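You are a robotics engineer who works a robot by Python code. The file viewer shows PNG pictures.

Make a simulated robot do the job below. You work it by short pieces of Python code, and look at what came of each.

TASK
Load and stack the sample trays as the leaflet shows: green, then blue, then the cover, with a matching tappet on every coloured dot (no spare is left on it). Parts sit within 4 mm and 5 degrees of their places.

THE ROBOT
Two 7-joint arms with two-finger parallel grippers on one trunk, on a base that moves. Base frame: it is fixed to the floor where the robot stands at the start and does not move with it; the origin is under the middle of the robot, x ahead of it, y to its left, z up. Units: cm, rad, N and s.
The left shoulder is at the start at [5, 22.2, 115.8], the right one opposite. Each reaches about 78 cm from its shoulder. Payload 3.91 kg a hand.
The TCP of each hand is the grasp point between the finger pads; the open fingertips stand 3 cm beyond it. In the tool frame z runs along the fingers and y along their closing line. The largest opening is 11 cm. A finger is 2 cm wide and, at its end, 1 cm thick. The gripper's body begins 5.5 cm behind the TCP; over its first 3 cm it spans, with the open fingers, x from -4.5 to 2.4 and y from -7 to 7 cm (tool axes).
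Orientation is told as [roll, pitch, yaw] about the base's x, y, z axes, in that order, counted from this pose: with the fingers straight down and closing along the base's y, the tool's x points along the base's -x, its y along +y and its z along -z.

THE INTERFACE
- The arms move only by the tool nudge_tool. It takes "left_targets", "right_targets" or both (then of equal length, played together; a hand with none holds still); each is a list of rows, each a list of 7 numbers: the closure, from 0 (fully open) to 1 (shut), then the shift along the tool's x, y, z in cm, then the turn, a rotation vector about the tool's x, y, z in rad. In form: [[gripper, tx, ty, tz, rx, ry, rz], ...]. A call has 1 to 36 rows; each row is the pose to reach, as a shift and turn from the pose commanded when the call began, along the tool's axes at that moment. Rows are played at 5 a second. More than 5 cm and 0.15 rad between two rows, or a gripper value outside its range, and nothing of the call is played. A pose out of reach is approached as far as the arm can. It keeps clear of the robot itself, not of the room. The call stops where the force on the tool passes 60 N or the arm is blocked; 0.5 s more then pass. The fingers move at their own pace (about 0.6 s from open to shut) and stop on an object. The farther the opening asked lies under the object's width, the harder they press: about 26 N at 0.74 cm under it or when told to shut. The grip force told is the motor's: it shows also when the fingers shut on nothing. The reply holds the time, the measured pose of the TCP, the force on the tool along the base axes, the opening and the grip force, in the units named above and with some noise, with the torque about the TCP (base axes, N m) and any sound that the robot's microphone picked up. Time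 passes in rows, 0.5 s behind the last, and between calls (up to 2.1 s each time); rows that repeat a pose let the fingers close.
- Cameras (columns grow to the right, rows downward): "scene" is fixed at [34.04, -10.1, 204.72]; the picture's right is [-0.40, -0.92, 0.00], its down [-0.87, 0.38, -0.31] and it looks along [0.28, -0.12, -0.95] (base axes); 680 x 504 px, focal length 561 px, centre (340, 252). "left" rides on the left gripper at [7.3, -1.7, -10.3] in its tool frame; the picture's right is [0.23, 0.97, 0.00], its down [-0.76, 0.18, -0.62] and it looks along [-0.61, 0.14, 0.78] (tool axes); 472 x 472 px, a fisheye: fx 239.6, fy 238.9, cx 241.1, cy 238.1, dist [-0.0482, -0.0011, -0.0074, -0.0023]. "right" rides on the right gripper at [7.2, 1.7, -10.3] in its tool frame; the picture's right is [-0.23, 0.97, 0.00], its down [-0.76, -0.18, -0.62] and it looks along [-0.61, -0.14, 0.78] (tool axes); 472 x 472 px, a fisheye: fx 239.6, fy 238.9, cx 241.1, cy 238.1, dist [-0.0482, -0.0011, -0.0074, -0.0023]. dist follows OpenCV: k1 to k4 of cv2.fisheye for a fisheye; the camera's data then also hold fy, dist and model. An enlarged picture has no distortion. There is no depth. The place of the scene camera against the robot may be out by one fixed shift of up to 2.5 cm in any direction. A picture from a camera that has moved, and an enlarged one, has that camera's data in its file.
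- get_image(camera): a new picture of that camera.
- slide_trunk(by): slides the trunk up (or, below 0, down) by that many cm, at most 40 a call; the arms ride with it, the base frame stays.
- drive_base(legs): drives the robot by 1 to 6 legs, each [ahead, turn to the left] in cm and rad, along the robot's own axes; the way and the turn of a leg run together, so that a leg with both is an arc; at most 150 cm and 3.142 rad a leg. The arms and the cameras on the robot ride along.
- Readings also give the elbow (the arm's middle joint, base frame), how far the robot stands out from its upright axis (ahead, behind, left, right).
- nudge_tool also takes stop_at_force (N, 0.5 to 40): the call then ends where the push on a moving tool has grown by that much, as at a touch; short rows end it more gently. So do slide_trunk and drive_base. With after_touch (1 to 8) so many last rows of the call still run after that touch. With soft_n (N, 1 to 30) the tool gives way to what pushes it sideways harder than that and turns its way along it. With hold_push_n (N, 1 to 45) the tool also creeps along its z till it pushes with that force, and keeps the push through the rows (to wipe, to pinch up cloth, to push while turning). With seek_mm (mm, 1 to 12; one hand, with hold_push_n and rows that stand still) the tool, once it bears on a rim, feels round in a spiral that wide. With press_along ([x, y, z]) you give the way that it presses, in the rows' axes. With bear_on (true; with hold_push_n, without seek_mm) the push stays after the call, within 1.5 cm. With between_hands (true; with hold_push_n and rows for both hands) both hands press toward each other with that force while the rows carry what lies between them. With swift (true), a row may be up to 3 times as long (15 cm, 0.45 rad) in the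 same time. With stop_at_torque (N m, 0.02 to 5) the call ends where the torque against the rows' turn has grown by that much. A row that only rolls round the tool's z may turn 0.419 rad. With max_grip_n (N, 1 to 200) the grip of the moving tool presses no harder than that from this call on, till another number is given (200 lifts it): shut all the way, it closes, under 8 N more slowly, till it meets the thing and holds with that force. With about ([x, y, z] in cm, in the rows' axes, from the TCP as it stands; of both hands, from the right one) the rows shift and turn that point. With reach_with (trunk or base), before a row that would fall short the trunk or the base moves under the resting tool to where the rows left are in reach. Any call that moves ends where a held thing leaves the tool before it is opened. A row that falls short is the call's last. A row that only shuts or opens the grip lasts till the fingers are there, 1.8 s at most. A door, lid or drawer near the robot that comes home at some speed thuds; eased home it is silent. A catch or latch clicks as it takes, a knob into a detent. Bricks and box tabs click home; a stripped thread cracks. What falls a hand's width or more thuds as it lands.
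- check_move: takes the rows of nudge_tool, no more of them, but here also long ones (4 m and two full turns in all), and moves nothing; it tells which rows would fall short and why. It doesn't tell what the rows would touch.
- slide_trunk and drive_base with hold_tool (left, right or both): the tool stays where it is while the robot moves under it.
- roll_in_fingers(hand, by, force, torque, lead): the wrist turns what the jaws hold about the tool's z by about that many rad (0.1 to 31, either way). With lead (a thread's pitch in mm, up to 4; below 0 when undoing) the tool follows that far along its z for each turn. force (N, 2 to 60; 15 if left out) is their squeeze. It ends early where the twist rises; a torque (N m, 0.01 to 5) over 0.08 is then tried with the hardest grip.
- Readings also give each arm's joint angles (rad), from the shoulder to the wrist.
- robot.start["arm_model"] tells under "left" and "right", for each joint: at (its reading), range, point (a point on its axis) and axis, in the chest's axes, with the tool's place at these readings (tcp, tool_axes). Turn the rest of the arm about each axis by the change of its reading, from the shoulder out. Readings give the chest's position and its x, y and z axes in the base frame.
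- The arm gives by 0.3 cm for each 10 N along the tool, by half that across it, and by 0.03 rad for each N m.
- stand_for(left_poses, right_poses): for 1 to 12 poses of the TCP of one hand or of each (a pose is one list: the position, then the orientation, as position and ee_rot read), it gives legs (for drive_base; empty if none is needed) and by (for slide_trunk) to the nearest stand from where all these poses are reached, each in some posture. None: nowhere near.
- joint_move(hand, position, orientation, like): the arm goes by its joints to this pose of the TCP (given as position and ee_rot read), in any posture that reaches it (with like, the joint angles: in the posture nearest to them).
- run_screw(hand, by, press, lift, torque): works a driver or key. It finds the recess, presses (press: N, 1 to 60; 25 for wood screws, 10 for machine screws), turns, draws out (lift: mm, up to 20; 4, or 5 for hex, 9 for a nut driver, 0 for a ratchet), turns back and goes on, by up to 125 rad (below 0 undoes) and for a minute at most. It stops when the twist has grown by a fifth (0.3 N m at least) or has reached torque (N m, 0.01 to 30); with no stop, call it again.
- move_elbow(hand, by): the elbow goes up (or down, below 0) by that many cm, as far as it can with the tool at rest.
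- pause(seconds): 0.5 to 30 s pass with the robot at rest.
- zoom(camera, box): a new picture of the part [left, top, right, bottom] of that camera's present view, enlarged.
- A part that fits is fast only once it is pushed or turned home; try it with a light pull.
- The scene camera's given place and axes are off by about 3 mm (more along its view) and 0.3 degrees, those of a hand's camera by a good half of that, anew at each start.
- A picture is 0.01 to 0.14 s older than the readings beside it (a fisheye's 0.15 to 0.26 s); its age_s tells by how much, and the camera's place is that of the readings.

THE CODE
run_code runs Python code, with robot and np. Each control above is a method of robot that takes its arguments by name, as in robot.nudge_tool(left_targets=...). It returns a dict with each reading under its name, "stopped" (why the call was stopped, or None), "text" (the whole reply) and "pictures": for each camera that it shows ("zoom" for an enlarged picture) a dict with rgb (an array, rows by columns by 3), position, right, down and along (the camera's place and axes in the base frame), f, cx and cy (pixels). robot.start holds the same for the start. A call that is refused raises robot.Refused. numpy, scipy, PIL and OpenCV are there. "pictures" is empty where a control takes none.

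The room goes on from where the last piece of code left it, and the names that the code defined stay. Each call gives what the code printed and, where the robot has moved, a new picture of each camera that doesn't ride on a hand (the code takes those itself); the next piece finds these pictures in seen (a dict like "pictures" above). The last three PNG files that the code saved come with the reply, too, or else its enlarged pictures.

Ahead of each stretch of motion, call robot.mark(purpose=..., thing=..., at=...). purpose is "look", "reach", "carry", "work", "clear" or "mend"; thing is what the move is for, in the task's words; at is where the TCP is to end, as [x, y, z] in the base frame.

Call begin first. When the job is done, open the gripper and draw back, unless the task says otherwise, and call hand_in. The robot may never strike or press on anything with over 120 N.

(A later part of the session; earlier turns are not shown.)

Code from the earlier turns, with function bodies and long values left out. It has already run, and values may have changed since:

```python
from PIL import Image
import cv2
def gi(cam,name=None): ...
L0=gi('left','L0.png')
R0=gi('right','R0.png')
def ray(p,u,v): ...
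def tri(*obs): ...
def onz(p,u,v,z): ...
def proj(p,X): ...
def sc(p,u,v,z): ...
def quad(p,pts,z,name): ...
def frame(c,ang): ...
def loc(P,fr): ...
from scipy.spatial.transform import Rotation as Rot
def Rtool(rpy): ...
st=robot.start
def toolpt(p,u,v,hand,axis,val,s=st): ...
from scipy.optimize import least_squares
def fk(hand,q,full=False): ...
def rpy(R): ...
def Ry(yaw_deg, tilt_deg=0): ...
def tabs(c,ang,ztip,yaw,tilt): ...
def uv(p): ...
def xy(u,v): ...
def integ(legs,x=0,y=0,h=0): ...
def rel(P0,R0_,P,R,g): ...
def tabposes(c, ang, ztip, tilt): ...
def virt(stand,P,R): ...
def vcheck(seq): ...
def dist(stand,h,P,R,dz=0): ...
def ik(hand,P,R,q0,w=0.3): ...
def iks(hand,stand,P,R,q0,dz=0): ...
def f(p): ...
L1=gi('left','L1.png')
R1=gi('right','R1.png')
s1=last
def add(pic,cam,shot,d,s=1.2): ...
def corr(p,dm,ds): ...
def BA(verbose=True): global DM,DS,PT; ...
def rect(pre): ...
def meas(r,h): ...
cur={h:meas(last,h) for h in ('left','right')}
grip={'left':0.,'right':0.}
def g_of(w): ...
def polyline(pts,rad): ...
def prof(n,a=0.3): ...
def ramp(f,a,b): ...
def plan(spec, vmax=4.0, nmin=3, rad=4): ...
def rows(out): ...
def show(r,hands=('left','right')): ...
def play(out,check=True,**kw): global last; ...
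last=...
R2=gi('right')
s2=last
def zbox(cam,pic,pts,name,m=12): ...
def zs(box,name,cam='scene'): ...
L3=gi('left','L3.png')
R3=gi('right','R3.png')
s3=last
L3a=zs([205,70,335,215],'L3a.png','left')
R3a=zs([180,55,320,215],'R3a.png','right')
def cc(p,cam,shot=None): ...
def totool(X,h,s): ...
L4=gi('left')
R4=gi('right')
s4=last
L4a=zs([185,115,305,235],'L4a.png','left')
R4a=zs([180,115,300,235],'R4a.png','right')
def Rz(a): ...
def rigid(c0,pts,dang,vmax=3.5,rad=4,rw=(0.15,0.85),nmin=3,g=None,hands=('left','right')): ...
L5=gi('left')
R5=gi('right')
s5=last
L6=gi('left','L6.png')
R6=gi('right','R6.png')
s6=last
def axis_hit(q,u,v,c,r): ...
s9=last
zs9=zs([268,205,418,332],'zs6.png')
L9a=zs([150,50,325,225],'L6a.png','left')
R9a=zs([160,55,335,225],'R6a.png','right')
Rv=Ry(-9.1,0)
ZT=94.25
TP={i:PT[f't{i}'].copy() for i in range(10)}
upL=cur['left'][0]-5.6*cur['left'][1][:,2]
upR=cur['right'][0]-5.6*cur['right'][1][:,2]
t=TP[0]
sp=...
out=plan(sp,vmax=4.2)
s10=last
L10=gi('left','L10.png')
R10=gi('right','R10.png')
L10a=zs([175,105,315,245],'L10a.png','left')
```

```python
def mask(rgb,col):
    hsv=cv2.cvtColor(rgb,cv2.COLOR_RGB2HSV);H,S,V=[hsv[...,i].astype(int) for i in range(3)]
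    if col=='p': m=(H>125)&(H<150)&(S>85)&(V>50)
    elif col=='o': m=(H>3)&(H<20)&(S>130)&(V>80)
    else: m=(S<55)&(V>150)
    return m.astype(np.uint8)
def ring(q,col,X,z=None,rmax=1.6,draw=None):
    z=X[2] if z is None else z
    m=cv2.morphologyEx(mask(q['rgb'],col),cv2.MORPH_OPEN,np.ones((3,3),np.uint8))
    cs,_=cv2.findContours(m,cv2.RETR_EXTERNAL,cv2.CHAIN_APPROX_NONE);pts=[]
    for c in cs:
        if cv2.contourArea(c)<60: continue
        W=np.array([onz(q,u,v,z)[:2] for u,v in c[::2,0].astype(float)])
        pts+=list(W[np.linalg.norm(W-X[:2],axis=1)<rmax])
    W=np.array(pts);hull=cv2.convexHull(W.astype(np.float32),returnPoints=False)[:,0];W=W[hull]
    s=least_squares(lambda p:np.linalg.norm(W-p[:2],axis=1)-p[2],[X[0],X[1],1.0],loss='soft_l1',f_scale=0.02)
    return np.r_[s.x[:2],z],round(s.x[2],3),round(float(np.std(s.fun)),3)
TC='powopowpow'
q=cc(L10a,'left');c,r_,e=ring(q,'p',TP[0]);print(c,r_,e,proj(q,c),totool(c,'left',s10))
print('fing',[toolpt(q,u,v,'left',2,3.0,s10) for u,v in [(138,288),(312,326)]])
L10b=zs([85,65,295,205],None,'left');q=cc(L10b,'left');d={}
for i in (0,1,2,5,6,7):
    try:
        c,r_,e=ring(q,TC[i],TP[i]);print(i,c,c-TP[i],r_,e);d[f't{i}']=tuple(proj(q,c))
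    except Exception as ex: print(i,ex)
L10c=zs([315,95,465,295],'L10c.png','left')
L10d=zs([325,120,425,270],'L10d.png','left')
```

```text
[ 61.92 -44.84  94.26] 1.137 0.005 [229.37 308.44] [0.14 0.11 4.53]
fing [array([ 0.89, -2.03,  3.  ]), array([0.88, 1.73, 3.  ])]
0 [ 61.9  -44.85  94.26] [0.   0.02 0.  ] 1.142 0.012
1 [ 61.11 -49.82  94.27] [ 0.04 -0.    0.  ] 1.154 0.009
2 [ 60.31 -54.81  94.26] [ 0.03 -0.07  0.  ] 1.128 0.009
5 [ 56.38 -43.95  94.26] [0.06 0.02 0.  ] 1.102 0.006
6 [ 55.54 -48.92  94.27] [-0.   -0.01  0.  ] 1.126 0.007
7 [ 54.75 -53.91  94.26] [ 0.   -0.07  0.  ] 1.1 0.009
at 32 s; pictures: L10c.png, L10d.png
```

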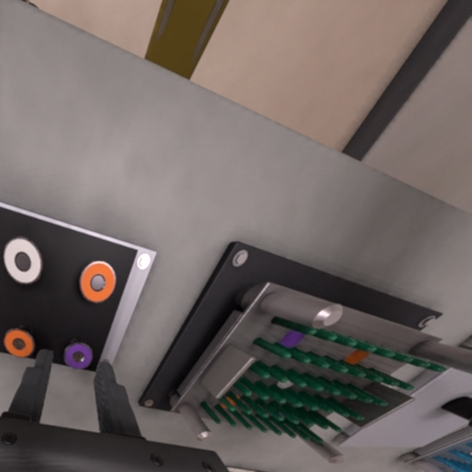

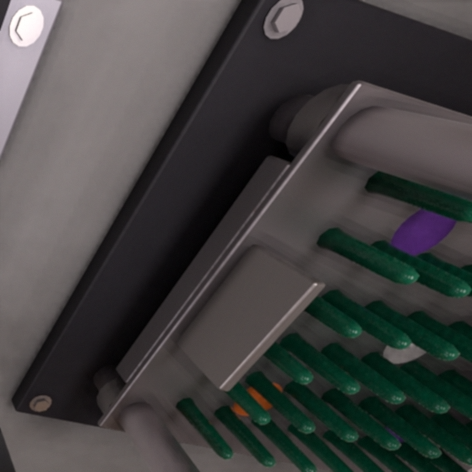

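```python
def axes(p):
    A=np.array([p['right'],p['down'],p['along']],float).T;U,_,Vt=np.linalg.svd(A);return U@Vt
MT={}
for h,lst in (('left',[(L0,st),(L1,s1),(L3,s3),(L4,s4),(L5,s5),(L6,s6),(L9a,s9),(L10,s10)]),('right',[(R0,st),(R1,s1),(R2,s2),(R3,s3),(R4,s4),(R5,s5),(R6,s6),(R9a,s9),(R10,s10)])):
    ps=[];rs=[]
    for p,s in lst:
        P,R=meas(s,h);ps.append(R.T@(p['position']-P));rs.append(R.T@axes(p))
    print(h,np.array(ps).T);MT[h]=(np.mean(ps,0),Rot.from_matrix(rs).mean().as_matrix());print(MT[h][0],np.degrees((Rot.from_matrix(rs)*Rot.from_matrix(MT[h][1]).inv()).as_rotvec()).std(0))
def campose(p,h):
    R=axes(p)@MT[h][1].T;return np.array(p['position'])-R@MT[h][0],R
def tl(X,p,h): P,R=campose(p,h);return R.T@(X-P)
def fing(p,h,uvs):
    q=cc(p,h);P,R=campose(p,h);o=[]
    for u,v in uvs:
        a,d=ray(q,u,v);a=R.T@(a-P);d=R.T@d;o.append(a+d*(3-a[2])/d[2])
    return np.array(o),np.mean(o,0)
print(fing(L10a,'left',[(138,288),(312,326)]),fing(L4a,'left',[(181,300),(264,319)]),fing(L3a,'left',[(117,403),(172,415)]),fing(R4a,'right',[(191,304),(270,285)]),fing(R3a,'right',[(180,415),(225,405)]),sep='\n')
c=ring(cc(L10a,'left'),'p',TP[0])[0];print(tl(c,L10a,'left'),campose(L10a,'left')[0],cur['left'][0])
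Lf=zs([185,170,295,215],'Lf.png','left')
```

```text
left [[  7.29   7.1    7.31   7.28   7.2    7.18   7.31   7.2 ]
 [ -1.89  -1.75  -1.65  -1.64  -1.72  -1.71  -1.81  -1.84]
 [-10.22 -10.24 -10.2  -10.3  -10.5  -10.19 -10.25 -10.24]]
[  7.23  -1.75 -10.27] [0.11 0.06 0.06]
right [[  7.14   7.3    7.21   7.33   7.19   7.37   7.2    7.42   7.22]
 [  1.59   1.78   1.59   1.61   1.64   1.71   1.74   1.63   1.63]
 [-10.2  -10.46 -10.23 -10.32 -10.27 -10.38 -10.4  -10.3  -10.29]]
[  7.26   1.66 -10.32] [0.07 0.1  0.09]
(array([[ 0.91, -1.98,  3.  ],
       [ 0.9 ,  1.79,  3.  ]]), array([ 0.91, -0.1 ,  3.  ]))
(array([[ 0.91, -0.9 ,  3.  ],
       [ 0.89,  0.61,  3.  ]]), array([ 0.9 , -0.15,  3.  ]))
(array([[ 0.91, -0.87,  3.  ],
       [ 0.9 ,  0.62,  3.  ]]), array([ 0.91, -0.12,  3.  ]))
(array([[ 1.06, -0.88,  3.  ],
       [ 1.1 ,  0.58,  3.  ]]), array([ 1.08, -0.15,  3.  ]))
(array([[ 1.02, -0.87,  3.  ],
       [ 1.03,  0.55,  3.  ]]), array([ 1.02, -0.16,  3.  ]))
[0.17 0.15 4.5 ] [ 62.08 -45.01  98.76] [ 61.98 -44.91  98.82]
at 32 s; pictures: Lf.png
```

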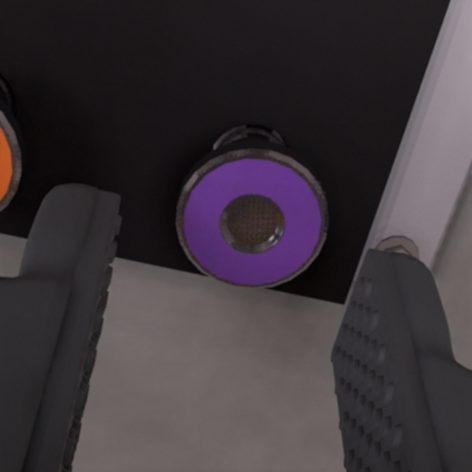

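```python
FO={'left':np.array([-0.08,-0.12,0]),'right':np.array([0.04,-0.14,0])}
def pick(h,e,depth=0.5):
    P,R=cur[h];dz=e[2]-3+depth;o=[]
    for f,k in ((0.3,0.6),(0.7,1),(0.95,1),(1,1)): o.append((P+R@np.array([e[0]*k,e[1]*k,dz*f]),R,grip[h]))
    o+=[(o[-1][0],R,g_of(1.6))]*2
    return play({h:o},check=False)
e=tl(c,L10a,'left')-FO['left'];print(e)
r=pick('left',e);sg=last
Lg=zs([195,170,295,250],'Lg.png','left')
dots={'pFL':(3.6,3.6),'oFR':(-3.6,3.6),'w':(0,0),'oNL':(3.6,-3.6),'pNR':(-3.6,-3.6)}
```

```text
[0.25 0.27 4.5 ]
t 33.9 stopped None []
left [61.89, -44.63, 96.65] [-0.005, 0.005, -0.159] F [0.0, -0.9, 0.7] T [0.01, -0.02, 0.01] open 2.39 21.2 elbow [61.62, -15.8, 119.03] q [1.709, 0.525, -1.726, 1.967, -1.487, 1.443, -1.669]
{'left_mean force': [0.32, 0.18, 0.17], 'right_mean force': [-0.36, 0.11, 0.29], "left joints allow a turn about the tool's z of": [1.222, -4.712]}
at 34 s; pictures: scene, Lg.png
```

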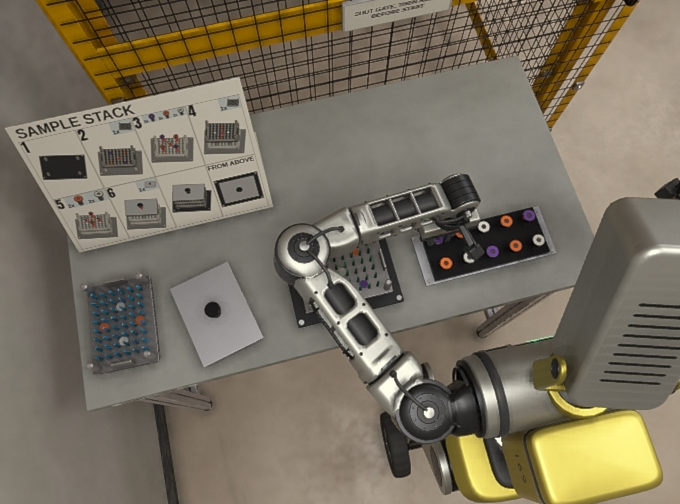

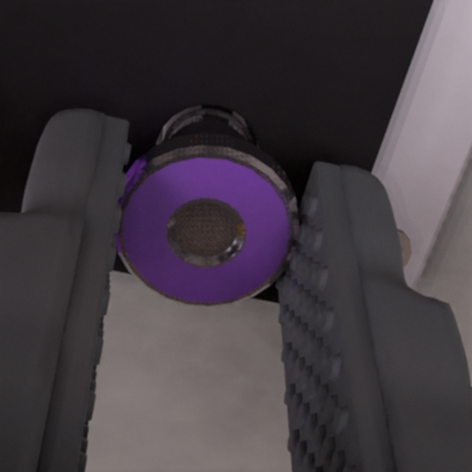

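```python
q=cc(zs9,'scene');ZP=93.6
for n,uv_ in dict(pFL=(250,216),oFR=(385,183),w=(335,265),pNR=(421,314)).items(): print(n,onz(q,*uv_,ZP))
print(onz(q,154,176,97.75),onz(q,460,102,97.75),onz(cc(L9a,'left'),263,380,97.75),onz(cc(R9a,'right'),194,365,97.75))
GC=np.array([63.42,-23.87]);GA=80.85
def dotpos(n,c=None,a=None,z=None):
    c=GC if c is None else c;a=GA if a is None else a
    _,e1,e2=frame(c,a);d=dots[n];return np.r_[c+d[0]*e1+d[1]*e2,ZP if z is None else z]
print({n:dotpos(n) for n in dots})
D=dotpos('pFL');P=cur['left'][0]
robot.mark(purpose='carry',thing='purple tappet',at=[float(D[0]),float(D[1]),99.6])
out=plan({'left':dict(pts=[[P[0],P[1],106],[D[0],D[1],106],[D[0],D[1],103.3]],R=Rv,rad=[5,2.6])},vmax=3.6)
r=play(out);s11=last
L11=gi('left','L11.png');R11=gi('right')
L11a=zs([175,95,315,250],'L11a.png','left')
print(proj(cc(R11,'right'),[D[0],D[1],99]))
```

```text
pFL [ 67.4 -20.9  93.6]
oFR [ 66.27 -28.02  93.6 ]
w [ 63.25 -23.87  93.6 ]
pNR [ 59.12 -26.85  93.6 ]
[ 70.   -16.92  97.75] [ 67.5  -32.59  97.75] [ 59.43 -15.14  97.75] [ 56.64 -30.85  97.75]
{'pFL': array([ 67.55, -20.89,  93.6 ]), 'oFR': array([ 66.4, -28. ,  93.6]), 'w': array([ 63.42, -23.87,  93.6 ]), 'oNL': array([ 60.44, -19.74,  93.6 ]), 'pNR': array([ 59.29, -26.85,  93.6 ])}
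t 36.9 stopped None []
left [67.57, -20.94, 103.37] [0.006, 0.003, -0.159] F [0.2, -0.5, -0.2] T [-0.03, -0.01, -0.04] open 2.39 21.1 elbow [49.32, 0.87, 118.28] q [1.84, 1.237, -1.644, 1.986, -1.419, 1.707, -2.342]
{"left joints allow a turn about the tool's z of": [0.524, -5.236]}
[470.94 280.15]
at 37 s; pictures: scene, L11.png, L11a.png
```

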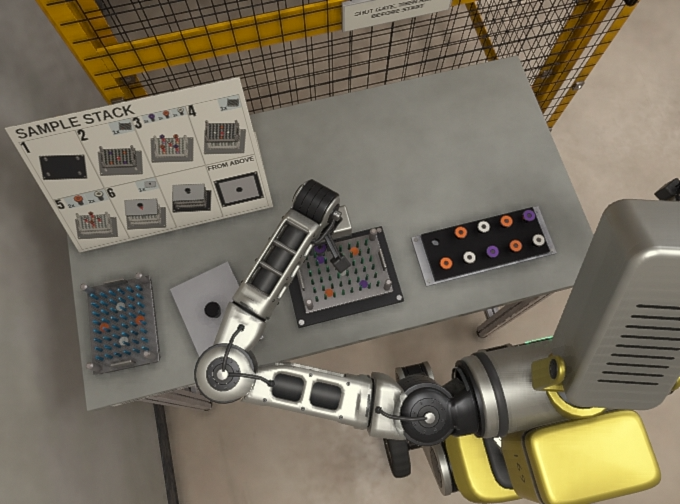

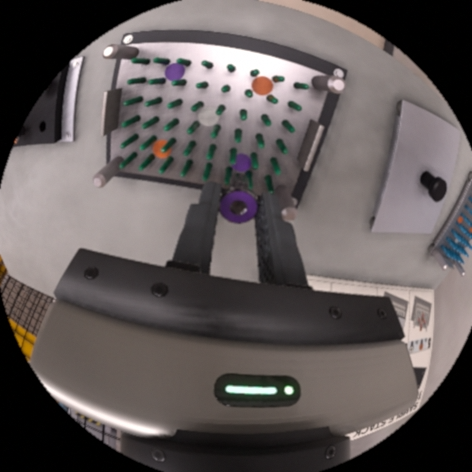

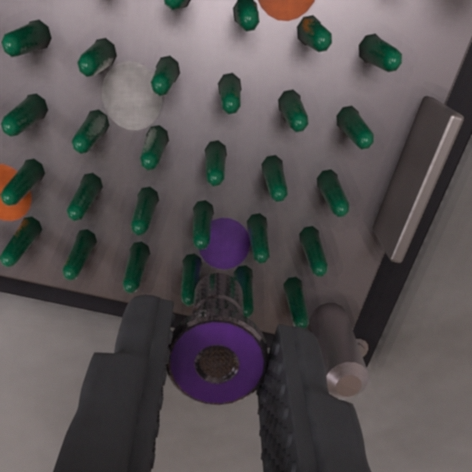

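```python
L11b=zs([88,28,352,228],'L11b.png','left')
L11c=zs([210,145,270,230],'L11c.png','left')
q=cc(L11a,'left');P,R=campose(L11a,'left');print(P)
for z in (100.7,100.9,101.1): 
    c,r_,e=ring(q,'p',np.r_[P[:2],z],rmax=1.4);print(c,r_,e,tl(c,L11a,'left'))
for n in dots:
    for p in (L11a,L11b):
      try:
        c,r_,e=ring(cc(p,'left'),n[0],dotpos(n),rmax=1.1);print(n,c,c-dotpos(n),r_,e)
      except Exception as ex: pass
```

```text
[ 67.54 -21.04 103.34]
[ 67.81 -21.13 100.7 ] 1.13 0.024 [-0.3  -0.07  2.64]
[ 67.7  -21.15 100.9 ] 1.123 0.023 [-0.19 -0.1   2.44]
[ 67.58 -21.16 101.1 ] 1.105 0.024 [-0.07 -0.13  2.24]
pFL [ 67.44 -20.97  93.6 ] [-0.1  -0.08  0.  ] 0.85 0.012
pFL [ 67.46 -20.95  93.6 ] [-0.09 -0.06  0.  ] 0.755 0.056
oFR [ 66.29 -28.05  93.6 ] [-0.11 -0.06  0.  ] 0.84 0.119
oFR [ 66.31 -28.12  93.6 ] [-0.09 -0.12  0.  ] 0.779 0.038
oNL [ 60.4  -19.83  93.6 ] [-0.04 -0.09  0.  ] 0.783 0.115
oNL [ 60.33 -19.84  93.6 ] [-0.11 -0.1   0.  ] 0.719 0.033
pNR [ 59.17 -26.94  93.6 ] [-0.12 -0.08  0.  ] 0.763 0.03
at 37 s; pictures: L11b.png, L11c.png
```

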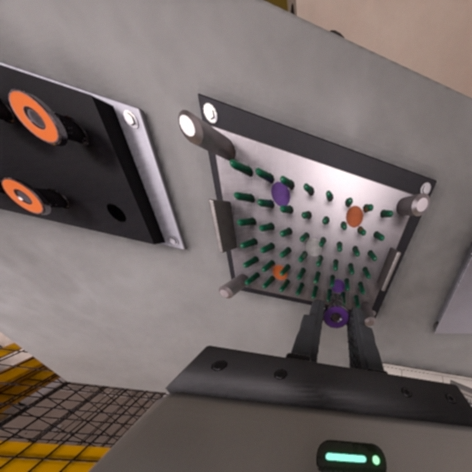

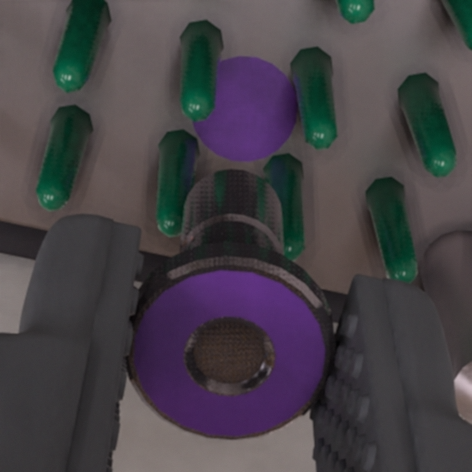

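```python
q=cc(L11c,'left');H=np.array([67.68,-21.15,100.92])
for r_ in (0.6,0.65,0.7): print(r_,axis_hit(q,235,170,H,r_),proj(q,H+[0,r_,-3]),proj(q,H+[0,-r_,-3]))
GC=np.array([63.33,-23.93])
d=dotpos('pFL')[:2]-H[:2];print(d)
P,R=cur['left']
dzs=[0.2,0.7,1.3,1.9,2.4,2.8,3.1,3.4,3.6,3.8,4.0,4.2,4.4]
out={'left':[(P+np.r_[d*min(1,dz/0.6),-dz],R,grip['left']) for dz in dzs]}
r=play(out,stop_at_force=2.5);s12=last
L12=zs([205,160,285,240],'L12.png','left')
print(campose(L12,'left')[0])
```

```text
0.6 [ 67.08 -21.13  96.92] [274.29 243.87] [186.75 238.22]
0.65 [ 67.03 -21.13  97.04] [277.93 244.11] [183.09 237.99]
0.7 [ 66.98 -21.14  97.16] [281.56 244.34] [179.42 237.75]
[-0.22  0.2 ]
t 39.7 stopped stopped in row 11 (left hand): the force on the tool changed by as much as was asked; the commanded pose now lies on the row's line, as far along as the tool got []
left [67.27, -20.79, 99.83] [0.006, 0.001, -0.159] F [0.4, -0.5, 0.2] T [0.03, 0.01, 0.02] open 2.39 20.7 elbow [49.21, 1.41, 118.11] q [1.817, 1.26, -1.74, 2.019, -1.477, 1.602, -2.342]
{"left joints allow a turn about the tool's z of": [0.524, -5.236], 'stopped in row 11 (left hand)': "the force on the tool changed by as much as was asked; the commanded pose now lies on the row's line, as far along as the tool got"}
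[ 67.36 -20.81  99.86]
at 40 s; pictures: scene, L12.png
```

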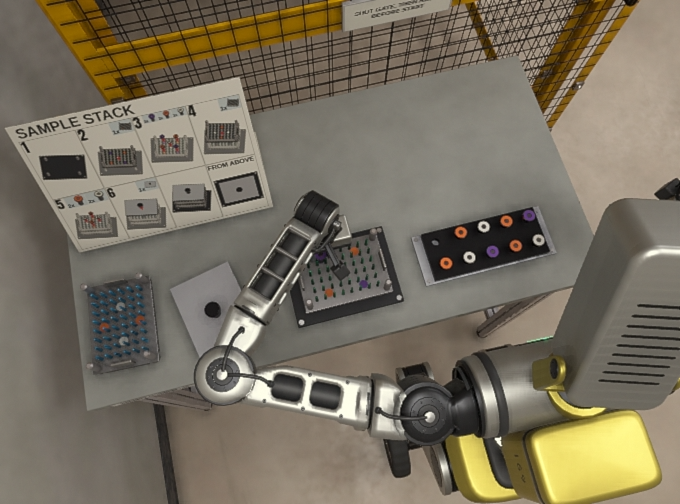

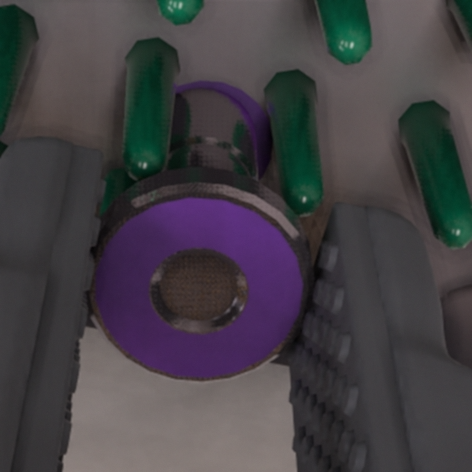

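```python
def reach_tappet(h,i,ztravel=103.0,Rg=None):
    P,R=cur[h];t=TP[i];Rg=Rv if Rg is None else Rg
    out=plan({h:dict(pts=[[P[0],P[1],ztravel],[t[0],t[1],ztravel],[t[0],t[1],ZT+3+1.5]],R=Rg,g=g_of(3.5),gw=(0,0.01),rad=[2,4])},vmax=4.2)
    out[h]=[(P,R,g_of(3.0)),(P,R,g_of(3.5))]+out[h]
    robot.mark(purpose='reach',thing={'p':'purple','o':'orange','w':'white'}[TC[i]]+' tappet',at=[float(t[0]),float(t[1]),ZT+2.5])
    return play(out)
def see_tappet(h,i,name='a.png'):
    p=zs([185,140,300,235],name,h);c,r_,e=ring(cc(p,h),TC[i],TP[i],z=ZT,rmax=1.7)
    err=tl(c,p,h)-FO[h];print('tappet',i,c,c-TP[i],'r',r_,e,'err',err)
    assert 1.03<r_<1.22 and e<0.04 and np.abs(err[:2]).max()<0.5
    return err
def carry_tappet(h,i,D,Rg=None):
    P=cur[h][0];zt_=D[2]+12.2
    robot.mark(purpose='carry',thing={'p':'purple','o':'orange','w':'white'}[TC[i]]+' tappet',at=[float(D[0]),float(D[1]),float(D[2]+6.25)])
    return play(plan({h:dict(pts=[[P[0],P[1],zt_],[D[0],D[1],zt_],[D[0],D[1],D[2]+9.7]],R=Rv if Rg is None else Rg,rad=[5,2.5],rw=(0.2,0.9))},vmax=3.8))
def see_held(h,i,n,name='b.png'):
    p=zs([195,125,290,240],name,h);q=cc(p,h);P,R=campose(p,h)
    H,r_,e=ring(q,TC[i],P+R@np.array([0,0,2.48]),rmax=1.45)
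    print('head',H,r_,e,tl(H,p,h)-FO[h])
    try:
        c,r2,e2=ring(q,n[0],dotpos(n),rmax=1.1);print('dot',c,c-dotpos(n),r2,e2)
    except Exception as ex: c=None;print('no dot')
    return H,c
def lower(h,d,ztcp):
    P,R=cur[h];tot=P[2]-ztcp
    dzs=[0.25,0.75]+list(np.linspace(0.75,tot-0.4,5)[1:])+[tot-0.15,tot+0.05,tot+0.25,tot+0.45]
    return play({h:[(P+np.r_[np.array(d[:2])*min(1,dz/0.6),-dz],R,grip[h]) for dz in dzs]},stop_at_force=2.5,check=False)
reach_tappet('left',7)
e=see_tappet('left',7);pick('left',e)
assert 2.2<last['left_opening']<2.55
carry_tappet('left',7,dotpos('pNR'))
H,c=see_held('left',7,'pNR')
L13=gi('left','L13.png')
```

```text
t 43.8 stopped None []
left [54.68, -53.89, 98.74] [0.0, -0.003, -0.157] F [1.0, -0.6, 0.0] T [0.0, 0.0, -0.01] open 3.5 0.1 elbow [62.18, -26.4, 121.84] q [1.784, 0.171, -1.696, 1.899, -1.403, 1.422, -1.395]
{"left joints allow a turn about the tool's z of": [1.571, -5.236]}
tappet 7 [ 54.82 -53.76  94.25] [ 0.08  0.08 -0.01] r 1.131 0.008 err [0.02 0.34 4.46]
t 45.4 stopped None []
left [54.78, -53.41, 96.88] [0.0, -0.003, -0.157] F [0.9, -0.2, 0.5] T [0.0, 0.02, 0.0] open 2.39 20.9 elbow [62.58, -25.82, 120.88] q [1.752, 0.183, -1.73, 1.913, -1.447, 1.395, -1.389]
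{'left_mean force': [0.23, -0.11, 0.12], 'right_mean force': [-0.07, -0.19, 0.16], "left joints allow a turn about the tool's z of": [1.571, -5.236]}
t 48.4 stopped None []
left [59.17, -26.84, 103.25] [0.0, -0.003, -0.158] F [-0.1, 0.8, -0.9] T [-0.01, 0.01, 0.03] open 2.39 21.3 elbow [50.8, 0.49, 119.19] q [1.85, 1.197, -1.609, 2.318, -1.347, 1.662, -1.967]
{"left joints allow a turn about the tool's z of": [1.047, -4.887]}
head [ 59.28 -27.07 100.71] 1.12 0.014 [0.09 0.03 2.48]
dot [ 59.33 -26.85  93.6 ] [0.12 0.06 0.  ] 0.859 0.007
at 48 s; pictures: scene, a.png, b.png, L13.png
```

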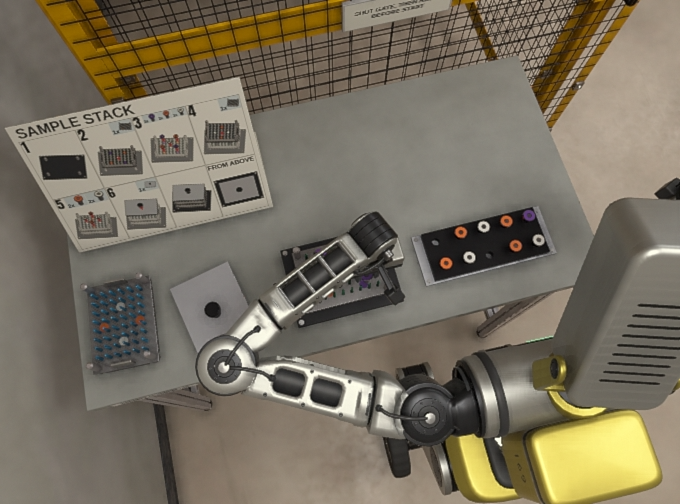

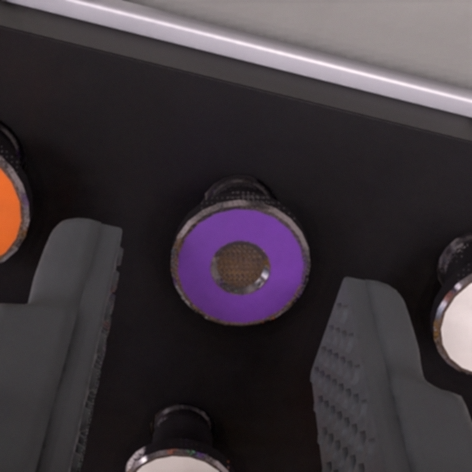

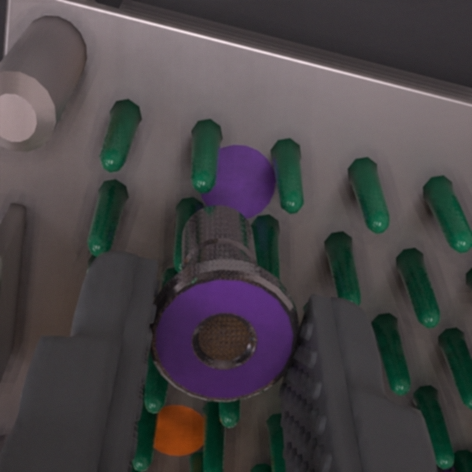

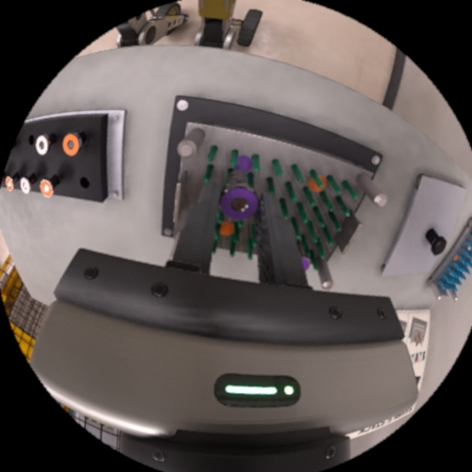

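```python
p=zs([215,150,270,200],'b.png','left');q=cc(p,'left')
im=p['rgb'].copy()
for a in np.linspace(0,2*np.pi,40):
    u,v=proj(q,H+[0.65*np.cos(a),0.65*np.sin(a),-3.8]);cv2.circle(im,(int(u),int(v)),1,(255,255,0),-1)
Image.fromarray(im).save('b.png')
```

```text
at 48 s; pictures: b.png
```

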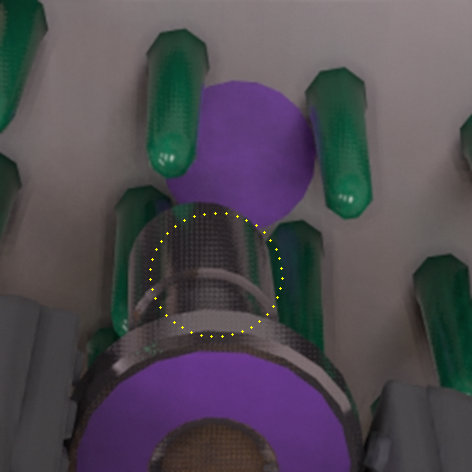

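```python
r=lower('left',[0.04,0.32],99.85)
zs([205,160,285,240],'c.png','left');z_=campose(gi('left'),'left')[0];print(z_)
assert r['stopped'] and abs(z_[2]-99.87)<0.25
```

```text
t 50.8 stopped stopped in row 9 (left hand): the force on the tool changed by as much as was asked; the commanded pose now lies on the row's line, as far along as the tool got []
left [59.29, -26.6, 99.91] [0.0, -0.003, -0.157] F [-0.1, 0.1, 0.8] T [-0.04, 0.03, -0.03] open 2.39 20.6 elbow [50.01, 0.74, 117.77] q [1.768, 1.223, -1.649, 2.337, -1.452, 1.599, -1.983]
{"left joints allow a turn about the tool's z of": [0.873, -4.887], 'stopped in row 9 (left hand)': "the force on the tool changed by as much as was asked; the commanded pose now lies on the row's line, as far along as the tool got"}
[ 59.39 -26.65 100.01]
at 51 s; pictures: scene, c.png
```

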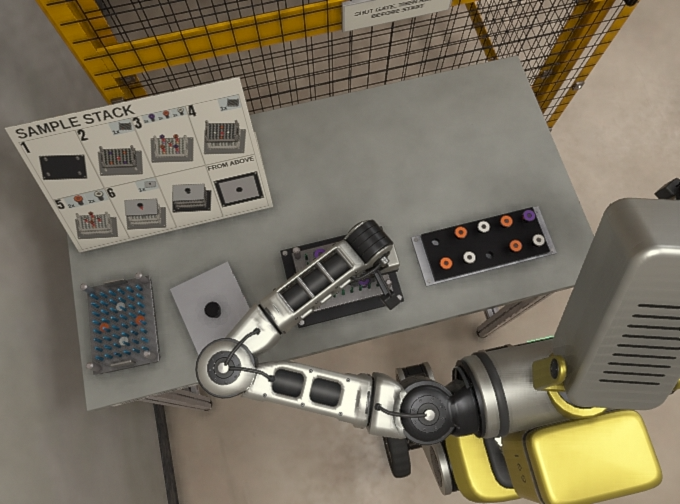

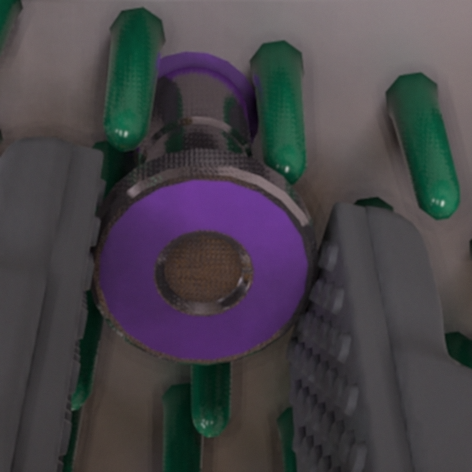

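```python
def stemview(h,H,name='c.png',box=None):
    p0=gi(h);u,v=proj(cc(p0,h),H-[0,0,3.8]);p=zs([u-27,v-30,u+27,v+24],None,h);q=cc(p,h);im=p['rgb'].copy()
    if im.mean()<70: im=np.clip(im*1.6,0,255).astype(np.uint8)
    for a in np.linspace(0,2*np.pi,40):
        u,v=proj(q,H+[0.7*np.cos(a),0.7*np.sin(a),-3.8]);cv2.circle(im,(int(round(u)),int(round(v))),1,(255,255,0),-1)
    Image.fromarray(im).save(name);print('px per cm y',proj(q,H+[0,1,-3.8])-proj(q,H+[0,0,-3.8]),'x',proj(q,H+[1,0,-3.8])-proj(q,H+[0,0,-3.8]))
GC=np.array([63.38,-23.9])
TP[3]+=[0,0.12,0]
reach_tappet('left',3)
e=see_tappet('left',3);pick('left',e*[1,0.8,1])
assert 2.2<last['left_opening']<2.55
carry_tappet('left',3,dotpos('oFR')+[0,0.15,0])
H,c=see_held('left',3,'oFR');stemview('left',H)
```

```text
t 54.6 stopped None []
left [59.18, -59.73, 98.78] [-0.002, 0.004, -0.165] F [-0.1, -0.2, 0.7] T [-0.01, 0.04, -0.01] open 3.48 0.0 elbow [61.72, -31.12, 119.38] q [1.716, 0.016, -1.656, 1.545, -1.421, 1.489, -1.587]
{"left joints allow a turn about the tool's z of": [1.396, -5.061]}
tappet 3 [ 59.4  -59.48  94.25] [-0.1   0.11 -0.01] r 1.121 0.006 err [-0.09  0.24  4.49]
t 56.3 stopped None []
left [59.48, -59.51, 96.84] [-0.003, 0.003, -0.164] F [0.0, -0.4, 0.2] T [-0.01, -0.02, 0.03] open 2.38 25.7 elbow [61.71, -30.85, 118.81] q [1.682, 0.024, -1.686, 1.55, -1.454, 1.459, -1.59]
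{'left_mean force': [0.24, 0.36, 0.26], 'right_mean force': [-0.09, 0.13, 0.14], "left joints allow a turn about the tool's z of": [1.396, -5.061]}
t 59.7 stopped None []
left [66.34, -27.87, 103.34] [0.002, -0.001, -0.157] F [0.1, -0.1, -1.2] T [0.02, -0.01, -0.01] open 2.38 26.0 elbow [53.38, -2.36, 118.79] q [1.77, 1.065, -1.569, 2.032, -1.408, 1.684, -2.117]
{"left joints allow a turn about the tool's z of": [0.873, -5.061]}
head [ 66.4  -27.99 100.86] 1.121 0.011 [0.04 0.02 2.48]
dot [ 66.32 -28.06  93.6 ] [-0.04 -0.04  0.  ] 0.859 0.014
px per cm y [100.49   7.  ] x [-6.79 91.26]
at 60 s; pictures: scene, a.png, b.png, c.png
```

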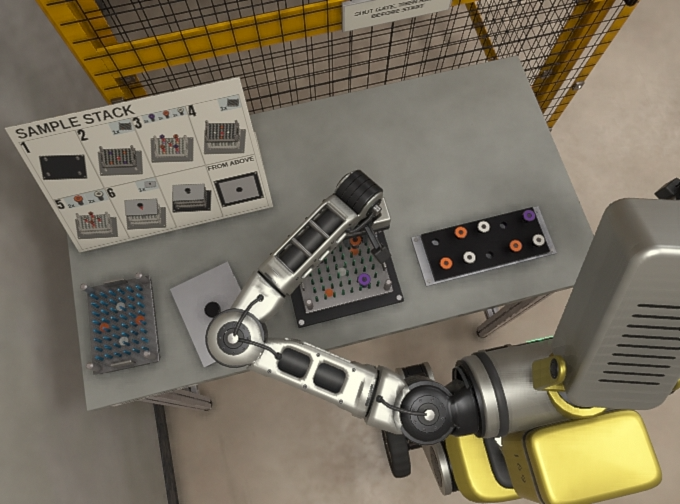

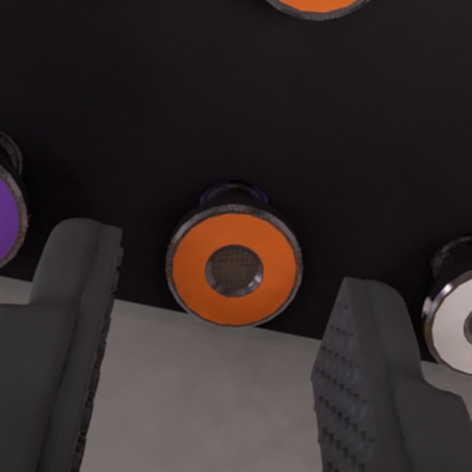

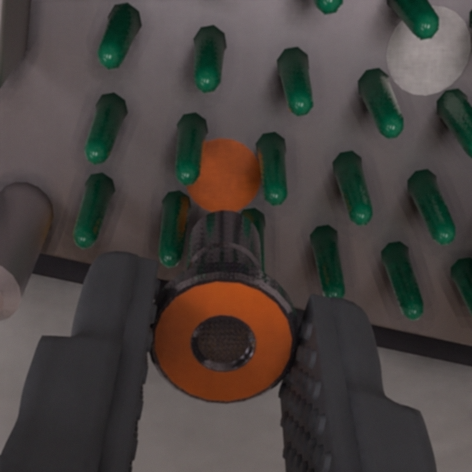

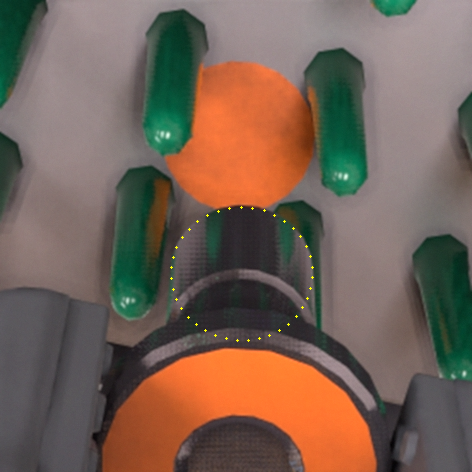

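```python
def setdown(h,d,ztcp):
    r=lower(h,d,ztcp);p=zs([205,160,285,240],'a.png',h);z_=campose(p,h)[0];print('down at',z_)
    assert r['stopped'] and abs(z_[2]-ztcp)<0.27
setdown('left',(c-H)[:2],99.87)
TP[8]+=[0,0.2,0]
reach_tappet('left',8)
e=see_tappet('left',8,None);pick('left',e*[1,0.8,1])
assert 2.2<last['left_opening']<2.55
carry_tappet('left',8,dotpos('oNL')+[0,0.1,0])
H,c=see_held('left',8,'oNL');stemview('left',H)
```

```text
t 62.2 stopped stopped in row 9 (left hand): the force on the tool changed by as much as was asked; the commanded pose now lies on the row's line, as far along as the tool got []
left [66.28, -28.0, 100.01] [0.0, 0.001, -0.155] F [0.3, 0.2, 0.7] T [0.02, -0.01, -0.03] open 2.38 25.8 elbow [53.6, -1.82, 117.85] q [1.733, 1.073, -1.641, 2.054, -1.47, 1.599, -2.114]
{"left joints allow a turn about the tool's z of": [0.873, -5.061], 'stopped in row 9 (left hand)': "the force on the tool changed by as much as was asked; the commanded pose now lies on the row's line, as far along as the tool got"}
down at [ 66.28 -27.86  99.93]
t 65.9 stopped None []
left [53.76, -58.42, 98.45] [-0.001, 0.003, -0.164] F [0.0, 0.4, 0.0] T [0.04, 0.03, -0.03] open 3.49 0.0 elbow [61.45, -30.68, 119.83] q [1.723, 0.021, -1.635, 1.742, -1.428, 1.482, -1.395]
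{"left joints allow a turn about the tool's z of": [1.571, -4.887]}
tappet 8 [ 53.88 -58.6   94.25] [-0.07 -0.   -0.01] r 1.127 0.011 err [-0.07 -0.04  4.21]
t 67.4 stopped None []
left [53.99, -58.56, 96.91] [-0.001, 0.003, -0.164] F [-0.2, -0.5, 2.1] T [-0.06, -0.02, 0.01] open 2.37 21.4 elbow [61.73, -30.84, 118.92] q [1.698, 0.019, -1.663, 1.74, -1.457, 1.459, -1.395]
{'left_mean force': [-0.35, -0.63, 2.39], 'right_mean force': [0.1, -0.25, -0.46], "left joints allow a turn about the tool's z of": [1.571, -4.887]}
t 71.2 stopped None []
left [60.27, -19.61, 103.47] [0.002, -0.003, -0.157] F [0.5, -0.1, 0.4] T [0.04, 0.0, 0.02] open 2.37 21.1 elbow [44.65, 3.89, 116.22] q [1.738, 1.436, -1.464, 2.267, -1.379, 1.765, -2.244]
{"left joints allow a turn about the tool's z of": [0.698, -5.236]}
head [ 60.29 -19.66 101.  ] 1.115 0.012 [0.04 0.   2.48]
dot [ 60.41 -19.73  93.6 ] [0.01 0.04 0.  ] 0.86 0.01
px per cm y [100.51   7.03] x [-6.82 91.31]
at 71 s; pictures: scene, a.png, b.png, c.png
```

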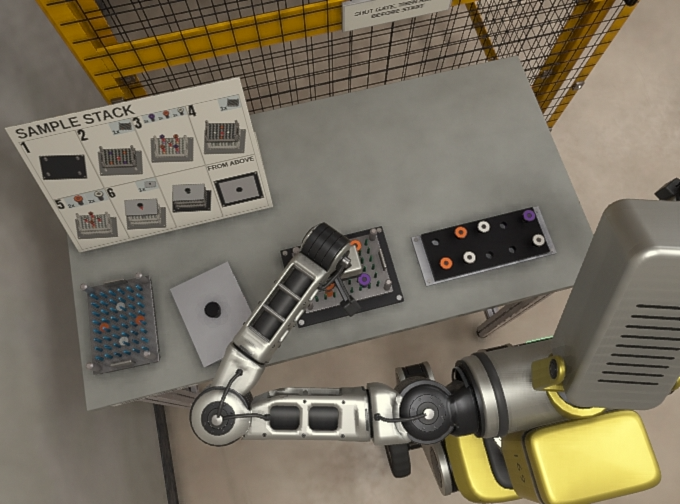

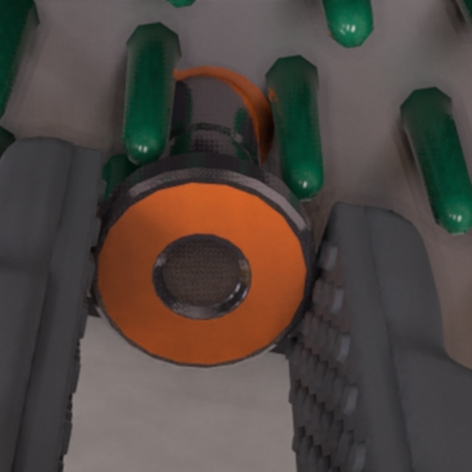

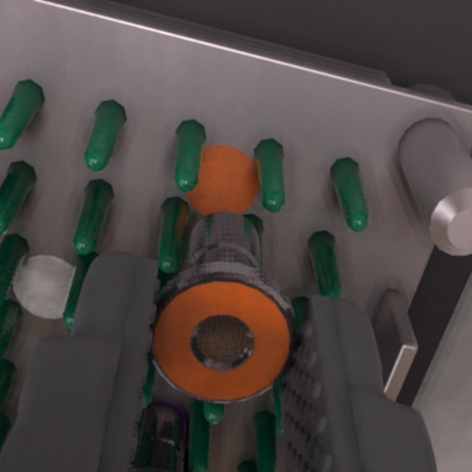

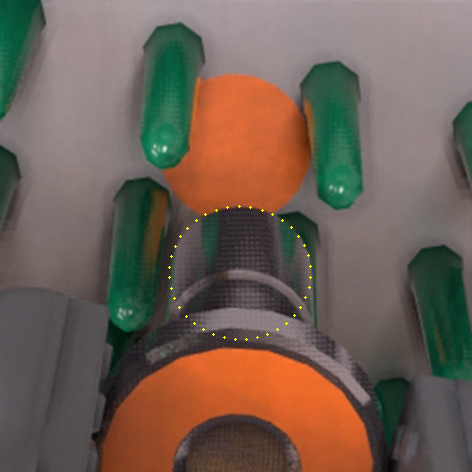

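```python
setdown('left',(c-H)[:2]+[0,0.08],99.87)
TP[9]+=[0,0.15,0]
reach_tappet('left',9)
e=see_tappet('left',9,'b.png')
```

```text
t 73.6 stopped stopped in row 9 (left hand): the force on the tool changed by as much as was asked; the commanded pose now lies on the row's line, as far along as the tool got []
left [60.34, -19.52, 100.05] [0.002, -0.003, -0.157] F [0.7, -0.1, 0.1] T [-0.01, -0.01, 0.0] open 2.37 21.4 elbow [44.21, 4.31, 115.72] q [1.656, 1.454, -1.511, 2.29, -1.47, 1.674, -2.253]
{"left joints allow a turn about the tool's z of": [0.698, -5.236], 'stopped in row 9 (left hand)': "the force on the tool changed by as much as was asked; the commanded pose now lies on the row's line, as far along as the tool got"}
down at [ 60.45 -19.57 100.02]
t 78.0 stopped None []
left [53.2, -63.77, 98.7] [0.002, -0.001, -0.157] F [0.2, -0.2, 0.2] T [-0.03, -0.01, 0.01] open 3.47 0.0 elbow [60.28, -35.8, 118.37] q [1.686, -0.154, -1.588, 1.522, -1.456, 1.545, -1.422]
{"left joints allow a turn about the tool's z of": [1.571, -4.538]}
tappet 9 [ 53.   -63.74  94.25] [-0.18 -0.09 -0.01] r 1.048 0.089 err [0.4  0.16 4.44]
Traceback (most recent call last):
  File "code55", line 5, in <module>
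    e=see_tappet('left',9,'b.png')
  File "code50", line 11, in see_tappet
    assert 1.03<r_<1.22 and e<0.04 and np.abs(err[:2]).max()<0.5
           ^^^^^^^^^^^^^^^^^^^^^^^^^^^^^^^^^^^^^^^^^^^^^^^^^^^^^
AssertionError
at 78 s; pictures: scene, a.png, b.png
```

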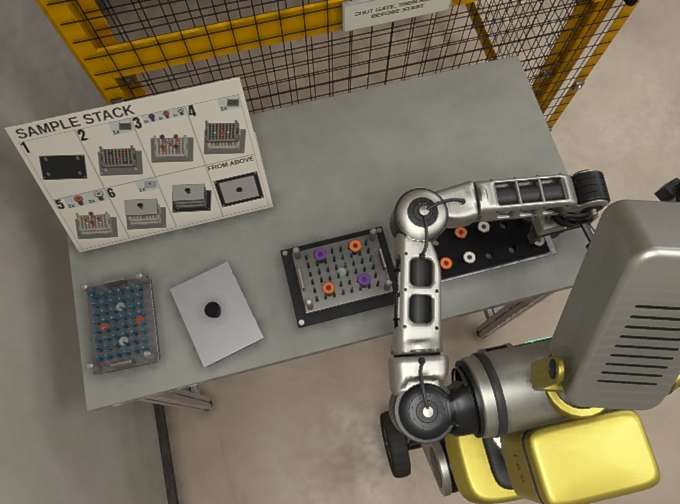

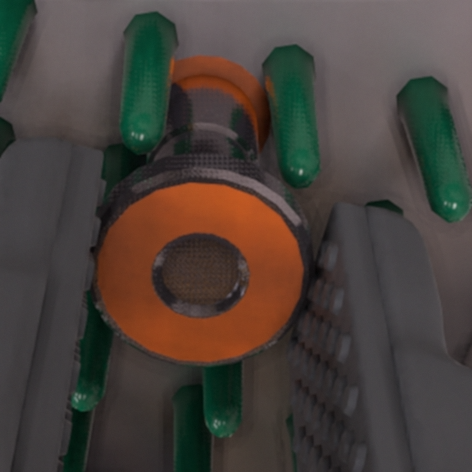

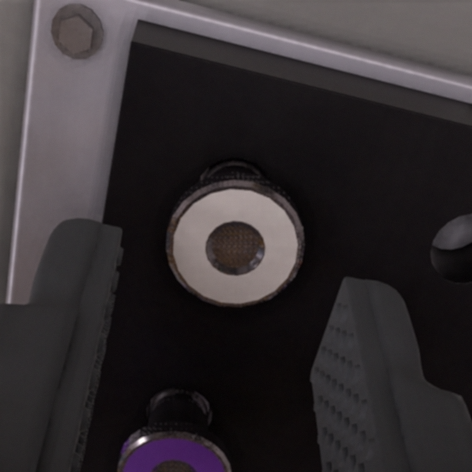

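```python
from scipy.ndimage import map_coordinates, gaussian_filter
def ring2(q,X,r0=0.8,r1=1.5,thr=0.22):
    im=gaussian_filter(q['rgb'].astype(float),(1,1,0));c=np.array(X[:2],float);z=X[2]
    for it in range(4):
        W=[]
        for a in np.linspace(0,2*np.pi,72,endpoint=False):
            rs=np.linspace(r0,r1,60);Pw=c+rs[:,None]*[np.cos(a),np.sin(a)]
            U=np.array([proj(q,[x,y,z]) for x,y in Pw]);col=np.stack([map_coordinates(im[...,k],[U[:,1],U[:,0]],order=1) for k in range(3)],1)
            dv=np.linalg.norm(col-col[:3].mean(0),axis=1)/np.linalg.norm(col[:3].mean(0))
            k=np.argmax(dv>thr)
            if k>0: W.append(Pw[k])
        W=np.array(W);s=least_squares(lambda p:np.linalg.norm(W-p[:2],axis=1)-p[2],[c[0],c[1],(r0+r1)/2],loss='cauchy',f_scale=0.02);c=s.x[:2]
    return np.r_[c,z],round(s.x[2],3),round(float(np.median(np.abs(s.fun))),3)
ring_col=ring
def ring(q,col,X,z=None,rmax=1.6):
    if col!='w': return ring_col(q,col,X,z,rmax)
    X=np.r_[X[:2],X[2] if z is None else z]
    return ring2(q,X) if rmax>1.2 else ring2(q,X,0.3,1.1,0.12)
e=see_tappet('left',9,None)
pick('left',e*[1,0.8,1])
assert 2.2<last['left_opening']<2.55
carry_tappet('left',9,dotpos('w')+[0,0.1,0])
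H,c=see_held('left',9,'w');stemview('left',H)
```

```text
tappet 9 [ 53.03 -63.75  94.25] [-0.15 -0.1  -0.01] r 1.09 0.006 err [0.37 0.15 4.44]
t 79.6 stopped None []
left [52.74, -63.59, 96.8] [0.002, 0.001, -0.163] F [0.0, -0.1, 0.1] T [-0.03, -0.01, 0.01] open 2.4 21.2 elbow [59.94, -35.63, 117.23] q [1.655, -0.152, -1.621, 1.546, -1.487, 1.511, -1.41]
{'left_mean force': [-0.33, 0.1, 0.44], 'right_mean force': [0.4, -0.08, -0.32], "left joints allow a turn about the tool's z of": [1.571, -4.538]}
t 83.5 stopped None []
left [63.45, -23.87, 103.2] [-0.003, -0.001, -0.156] F [-0.7, 0.3, -1.2] T [0.01, -0.05, -0.01] open 2.4 20.5 elbow [50.06, 0.74, 116.73] q [1.637, 1.237, -1.389, 2.157, -1.415, 1.759, -2.159]
{"left joints allow a turn about the tool's z of": [0.698, -5.061]}
head [ 63.83 -23.95 100.73] 1.119 0.011 [-0.29  0.01  2.48]
dot [ 63.46 -23.86  93.6 ] [0.08 0.04 0.  ] 0.634 0.027
px per cm y [99.41  6.92] x [-6.41 89.23]
at 84 s; pictures: scene, b.png, c.png
```

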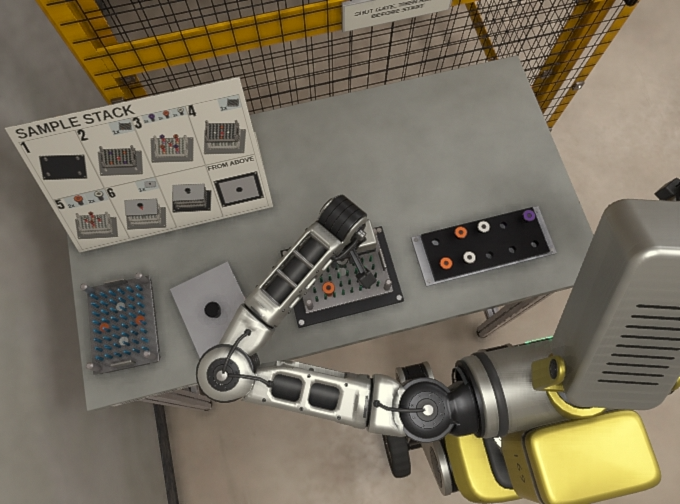

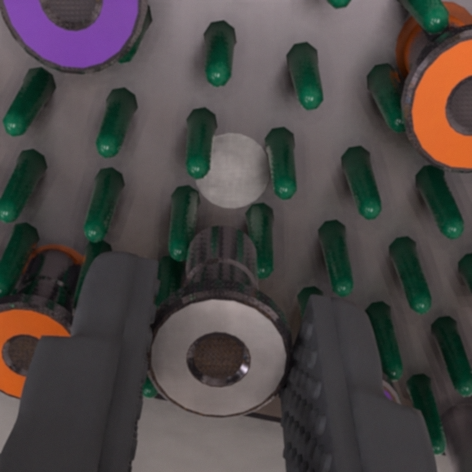

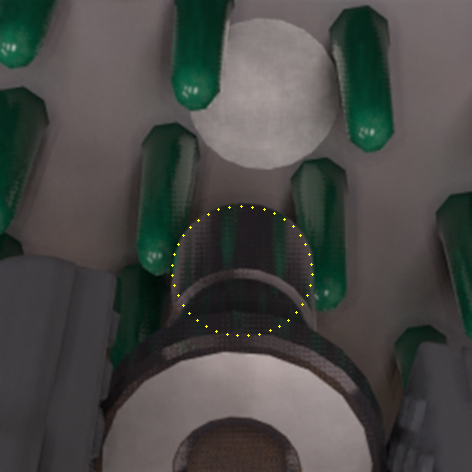

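```python
p=zs([195,125,290,240],None,'left');c2=onz(cc(p,'left'),231,170,ZP);print(c2,c2-H)
setdown('left',(0.5*(c+c2)-H)[:2]+[0,0.05],99.87)
```

```text
[ 63.22 -23.8   93.6 ] [-0.61  0.15 -7.13]
t 86.0 stopped stopped in row 10 (left hand): the force on the tool changed by as much as was asked; the commanded pose now lies on the row's line, as far along as the tool got []
left [62.89, -23.67, 99.88] [-0.003, -0.001, -0.154] F [0.8, -0.5, 0.1] T [0.03, 0.01, 0.0] open 2.4 20.7 elbow [49.0, 1.64, 115.45] q [1.562, 1.269, -1.422, 2.203, -1.491, 1.682, -2.157]
{"left joints allow a turn about the tool's z of": [0.698, -5.061], 'stopped in row 10 (left hand)': "the force on the tool changed by as much as was asked; the commanded pose now lies on the row's line, as far along as the tool got"}
down at [ 63.   -23.65  99.91]
at 86 s; pictures: scene, a.png
```

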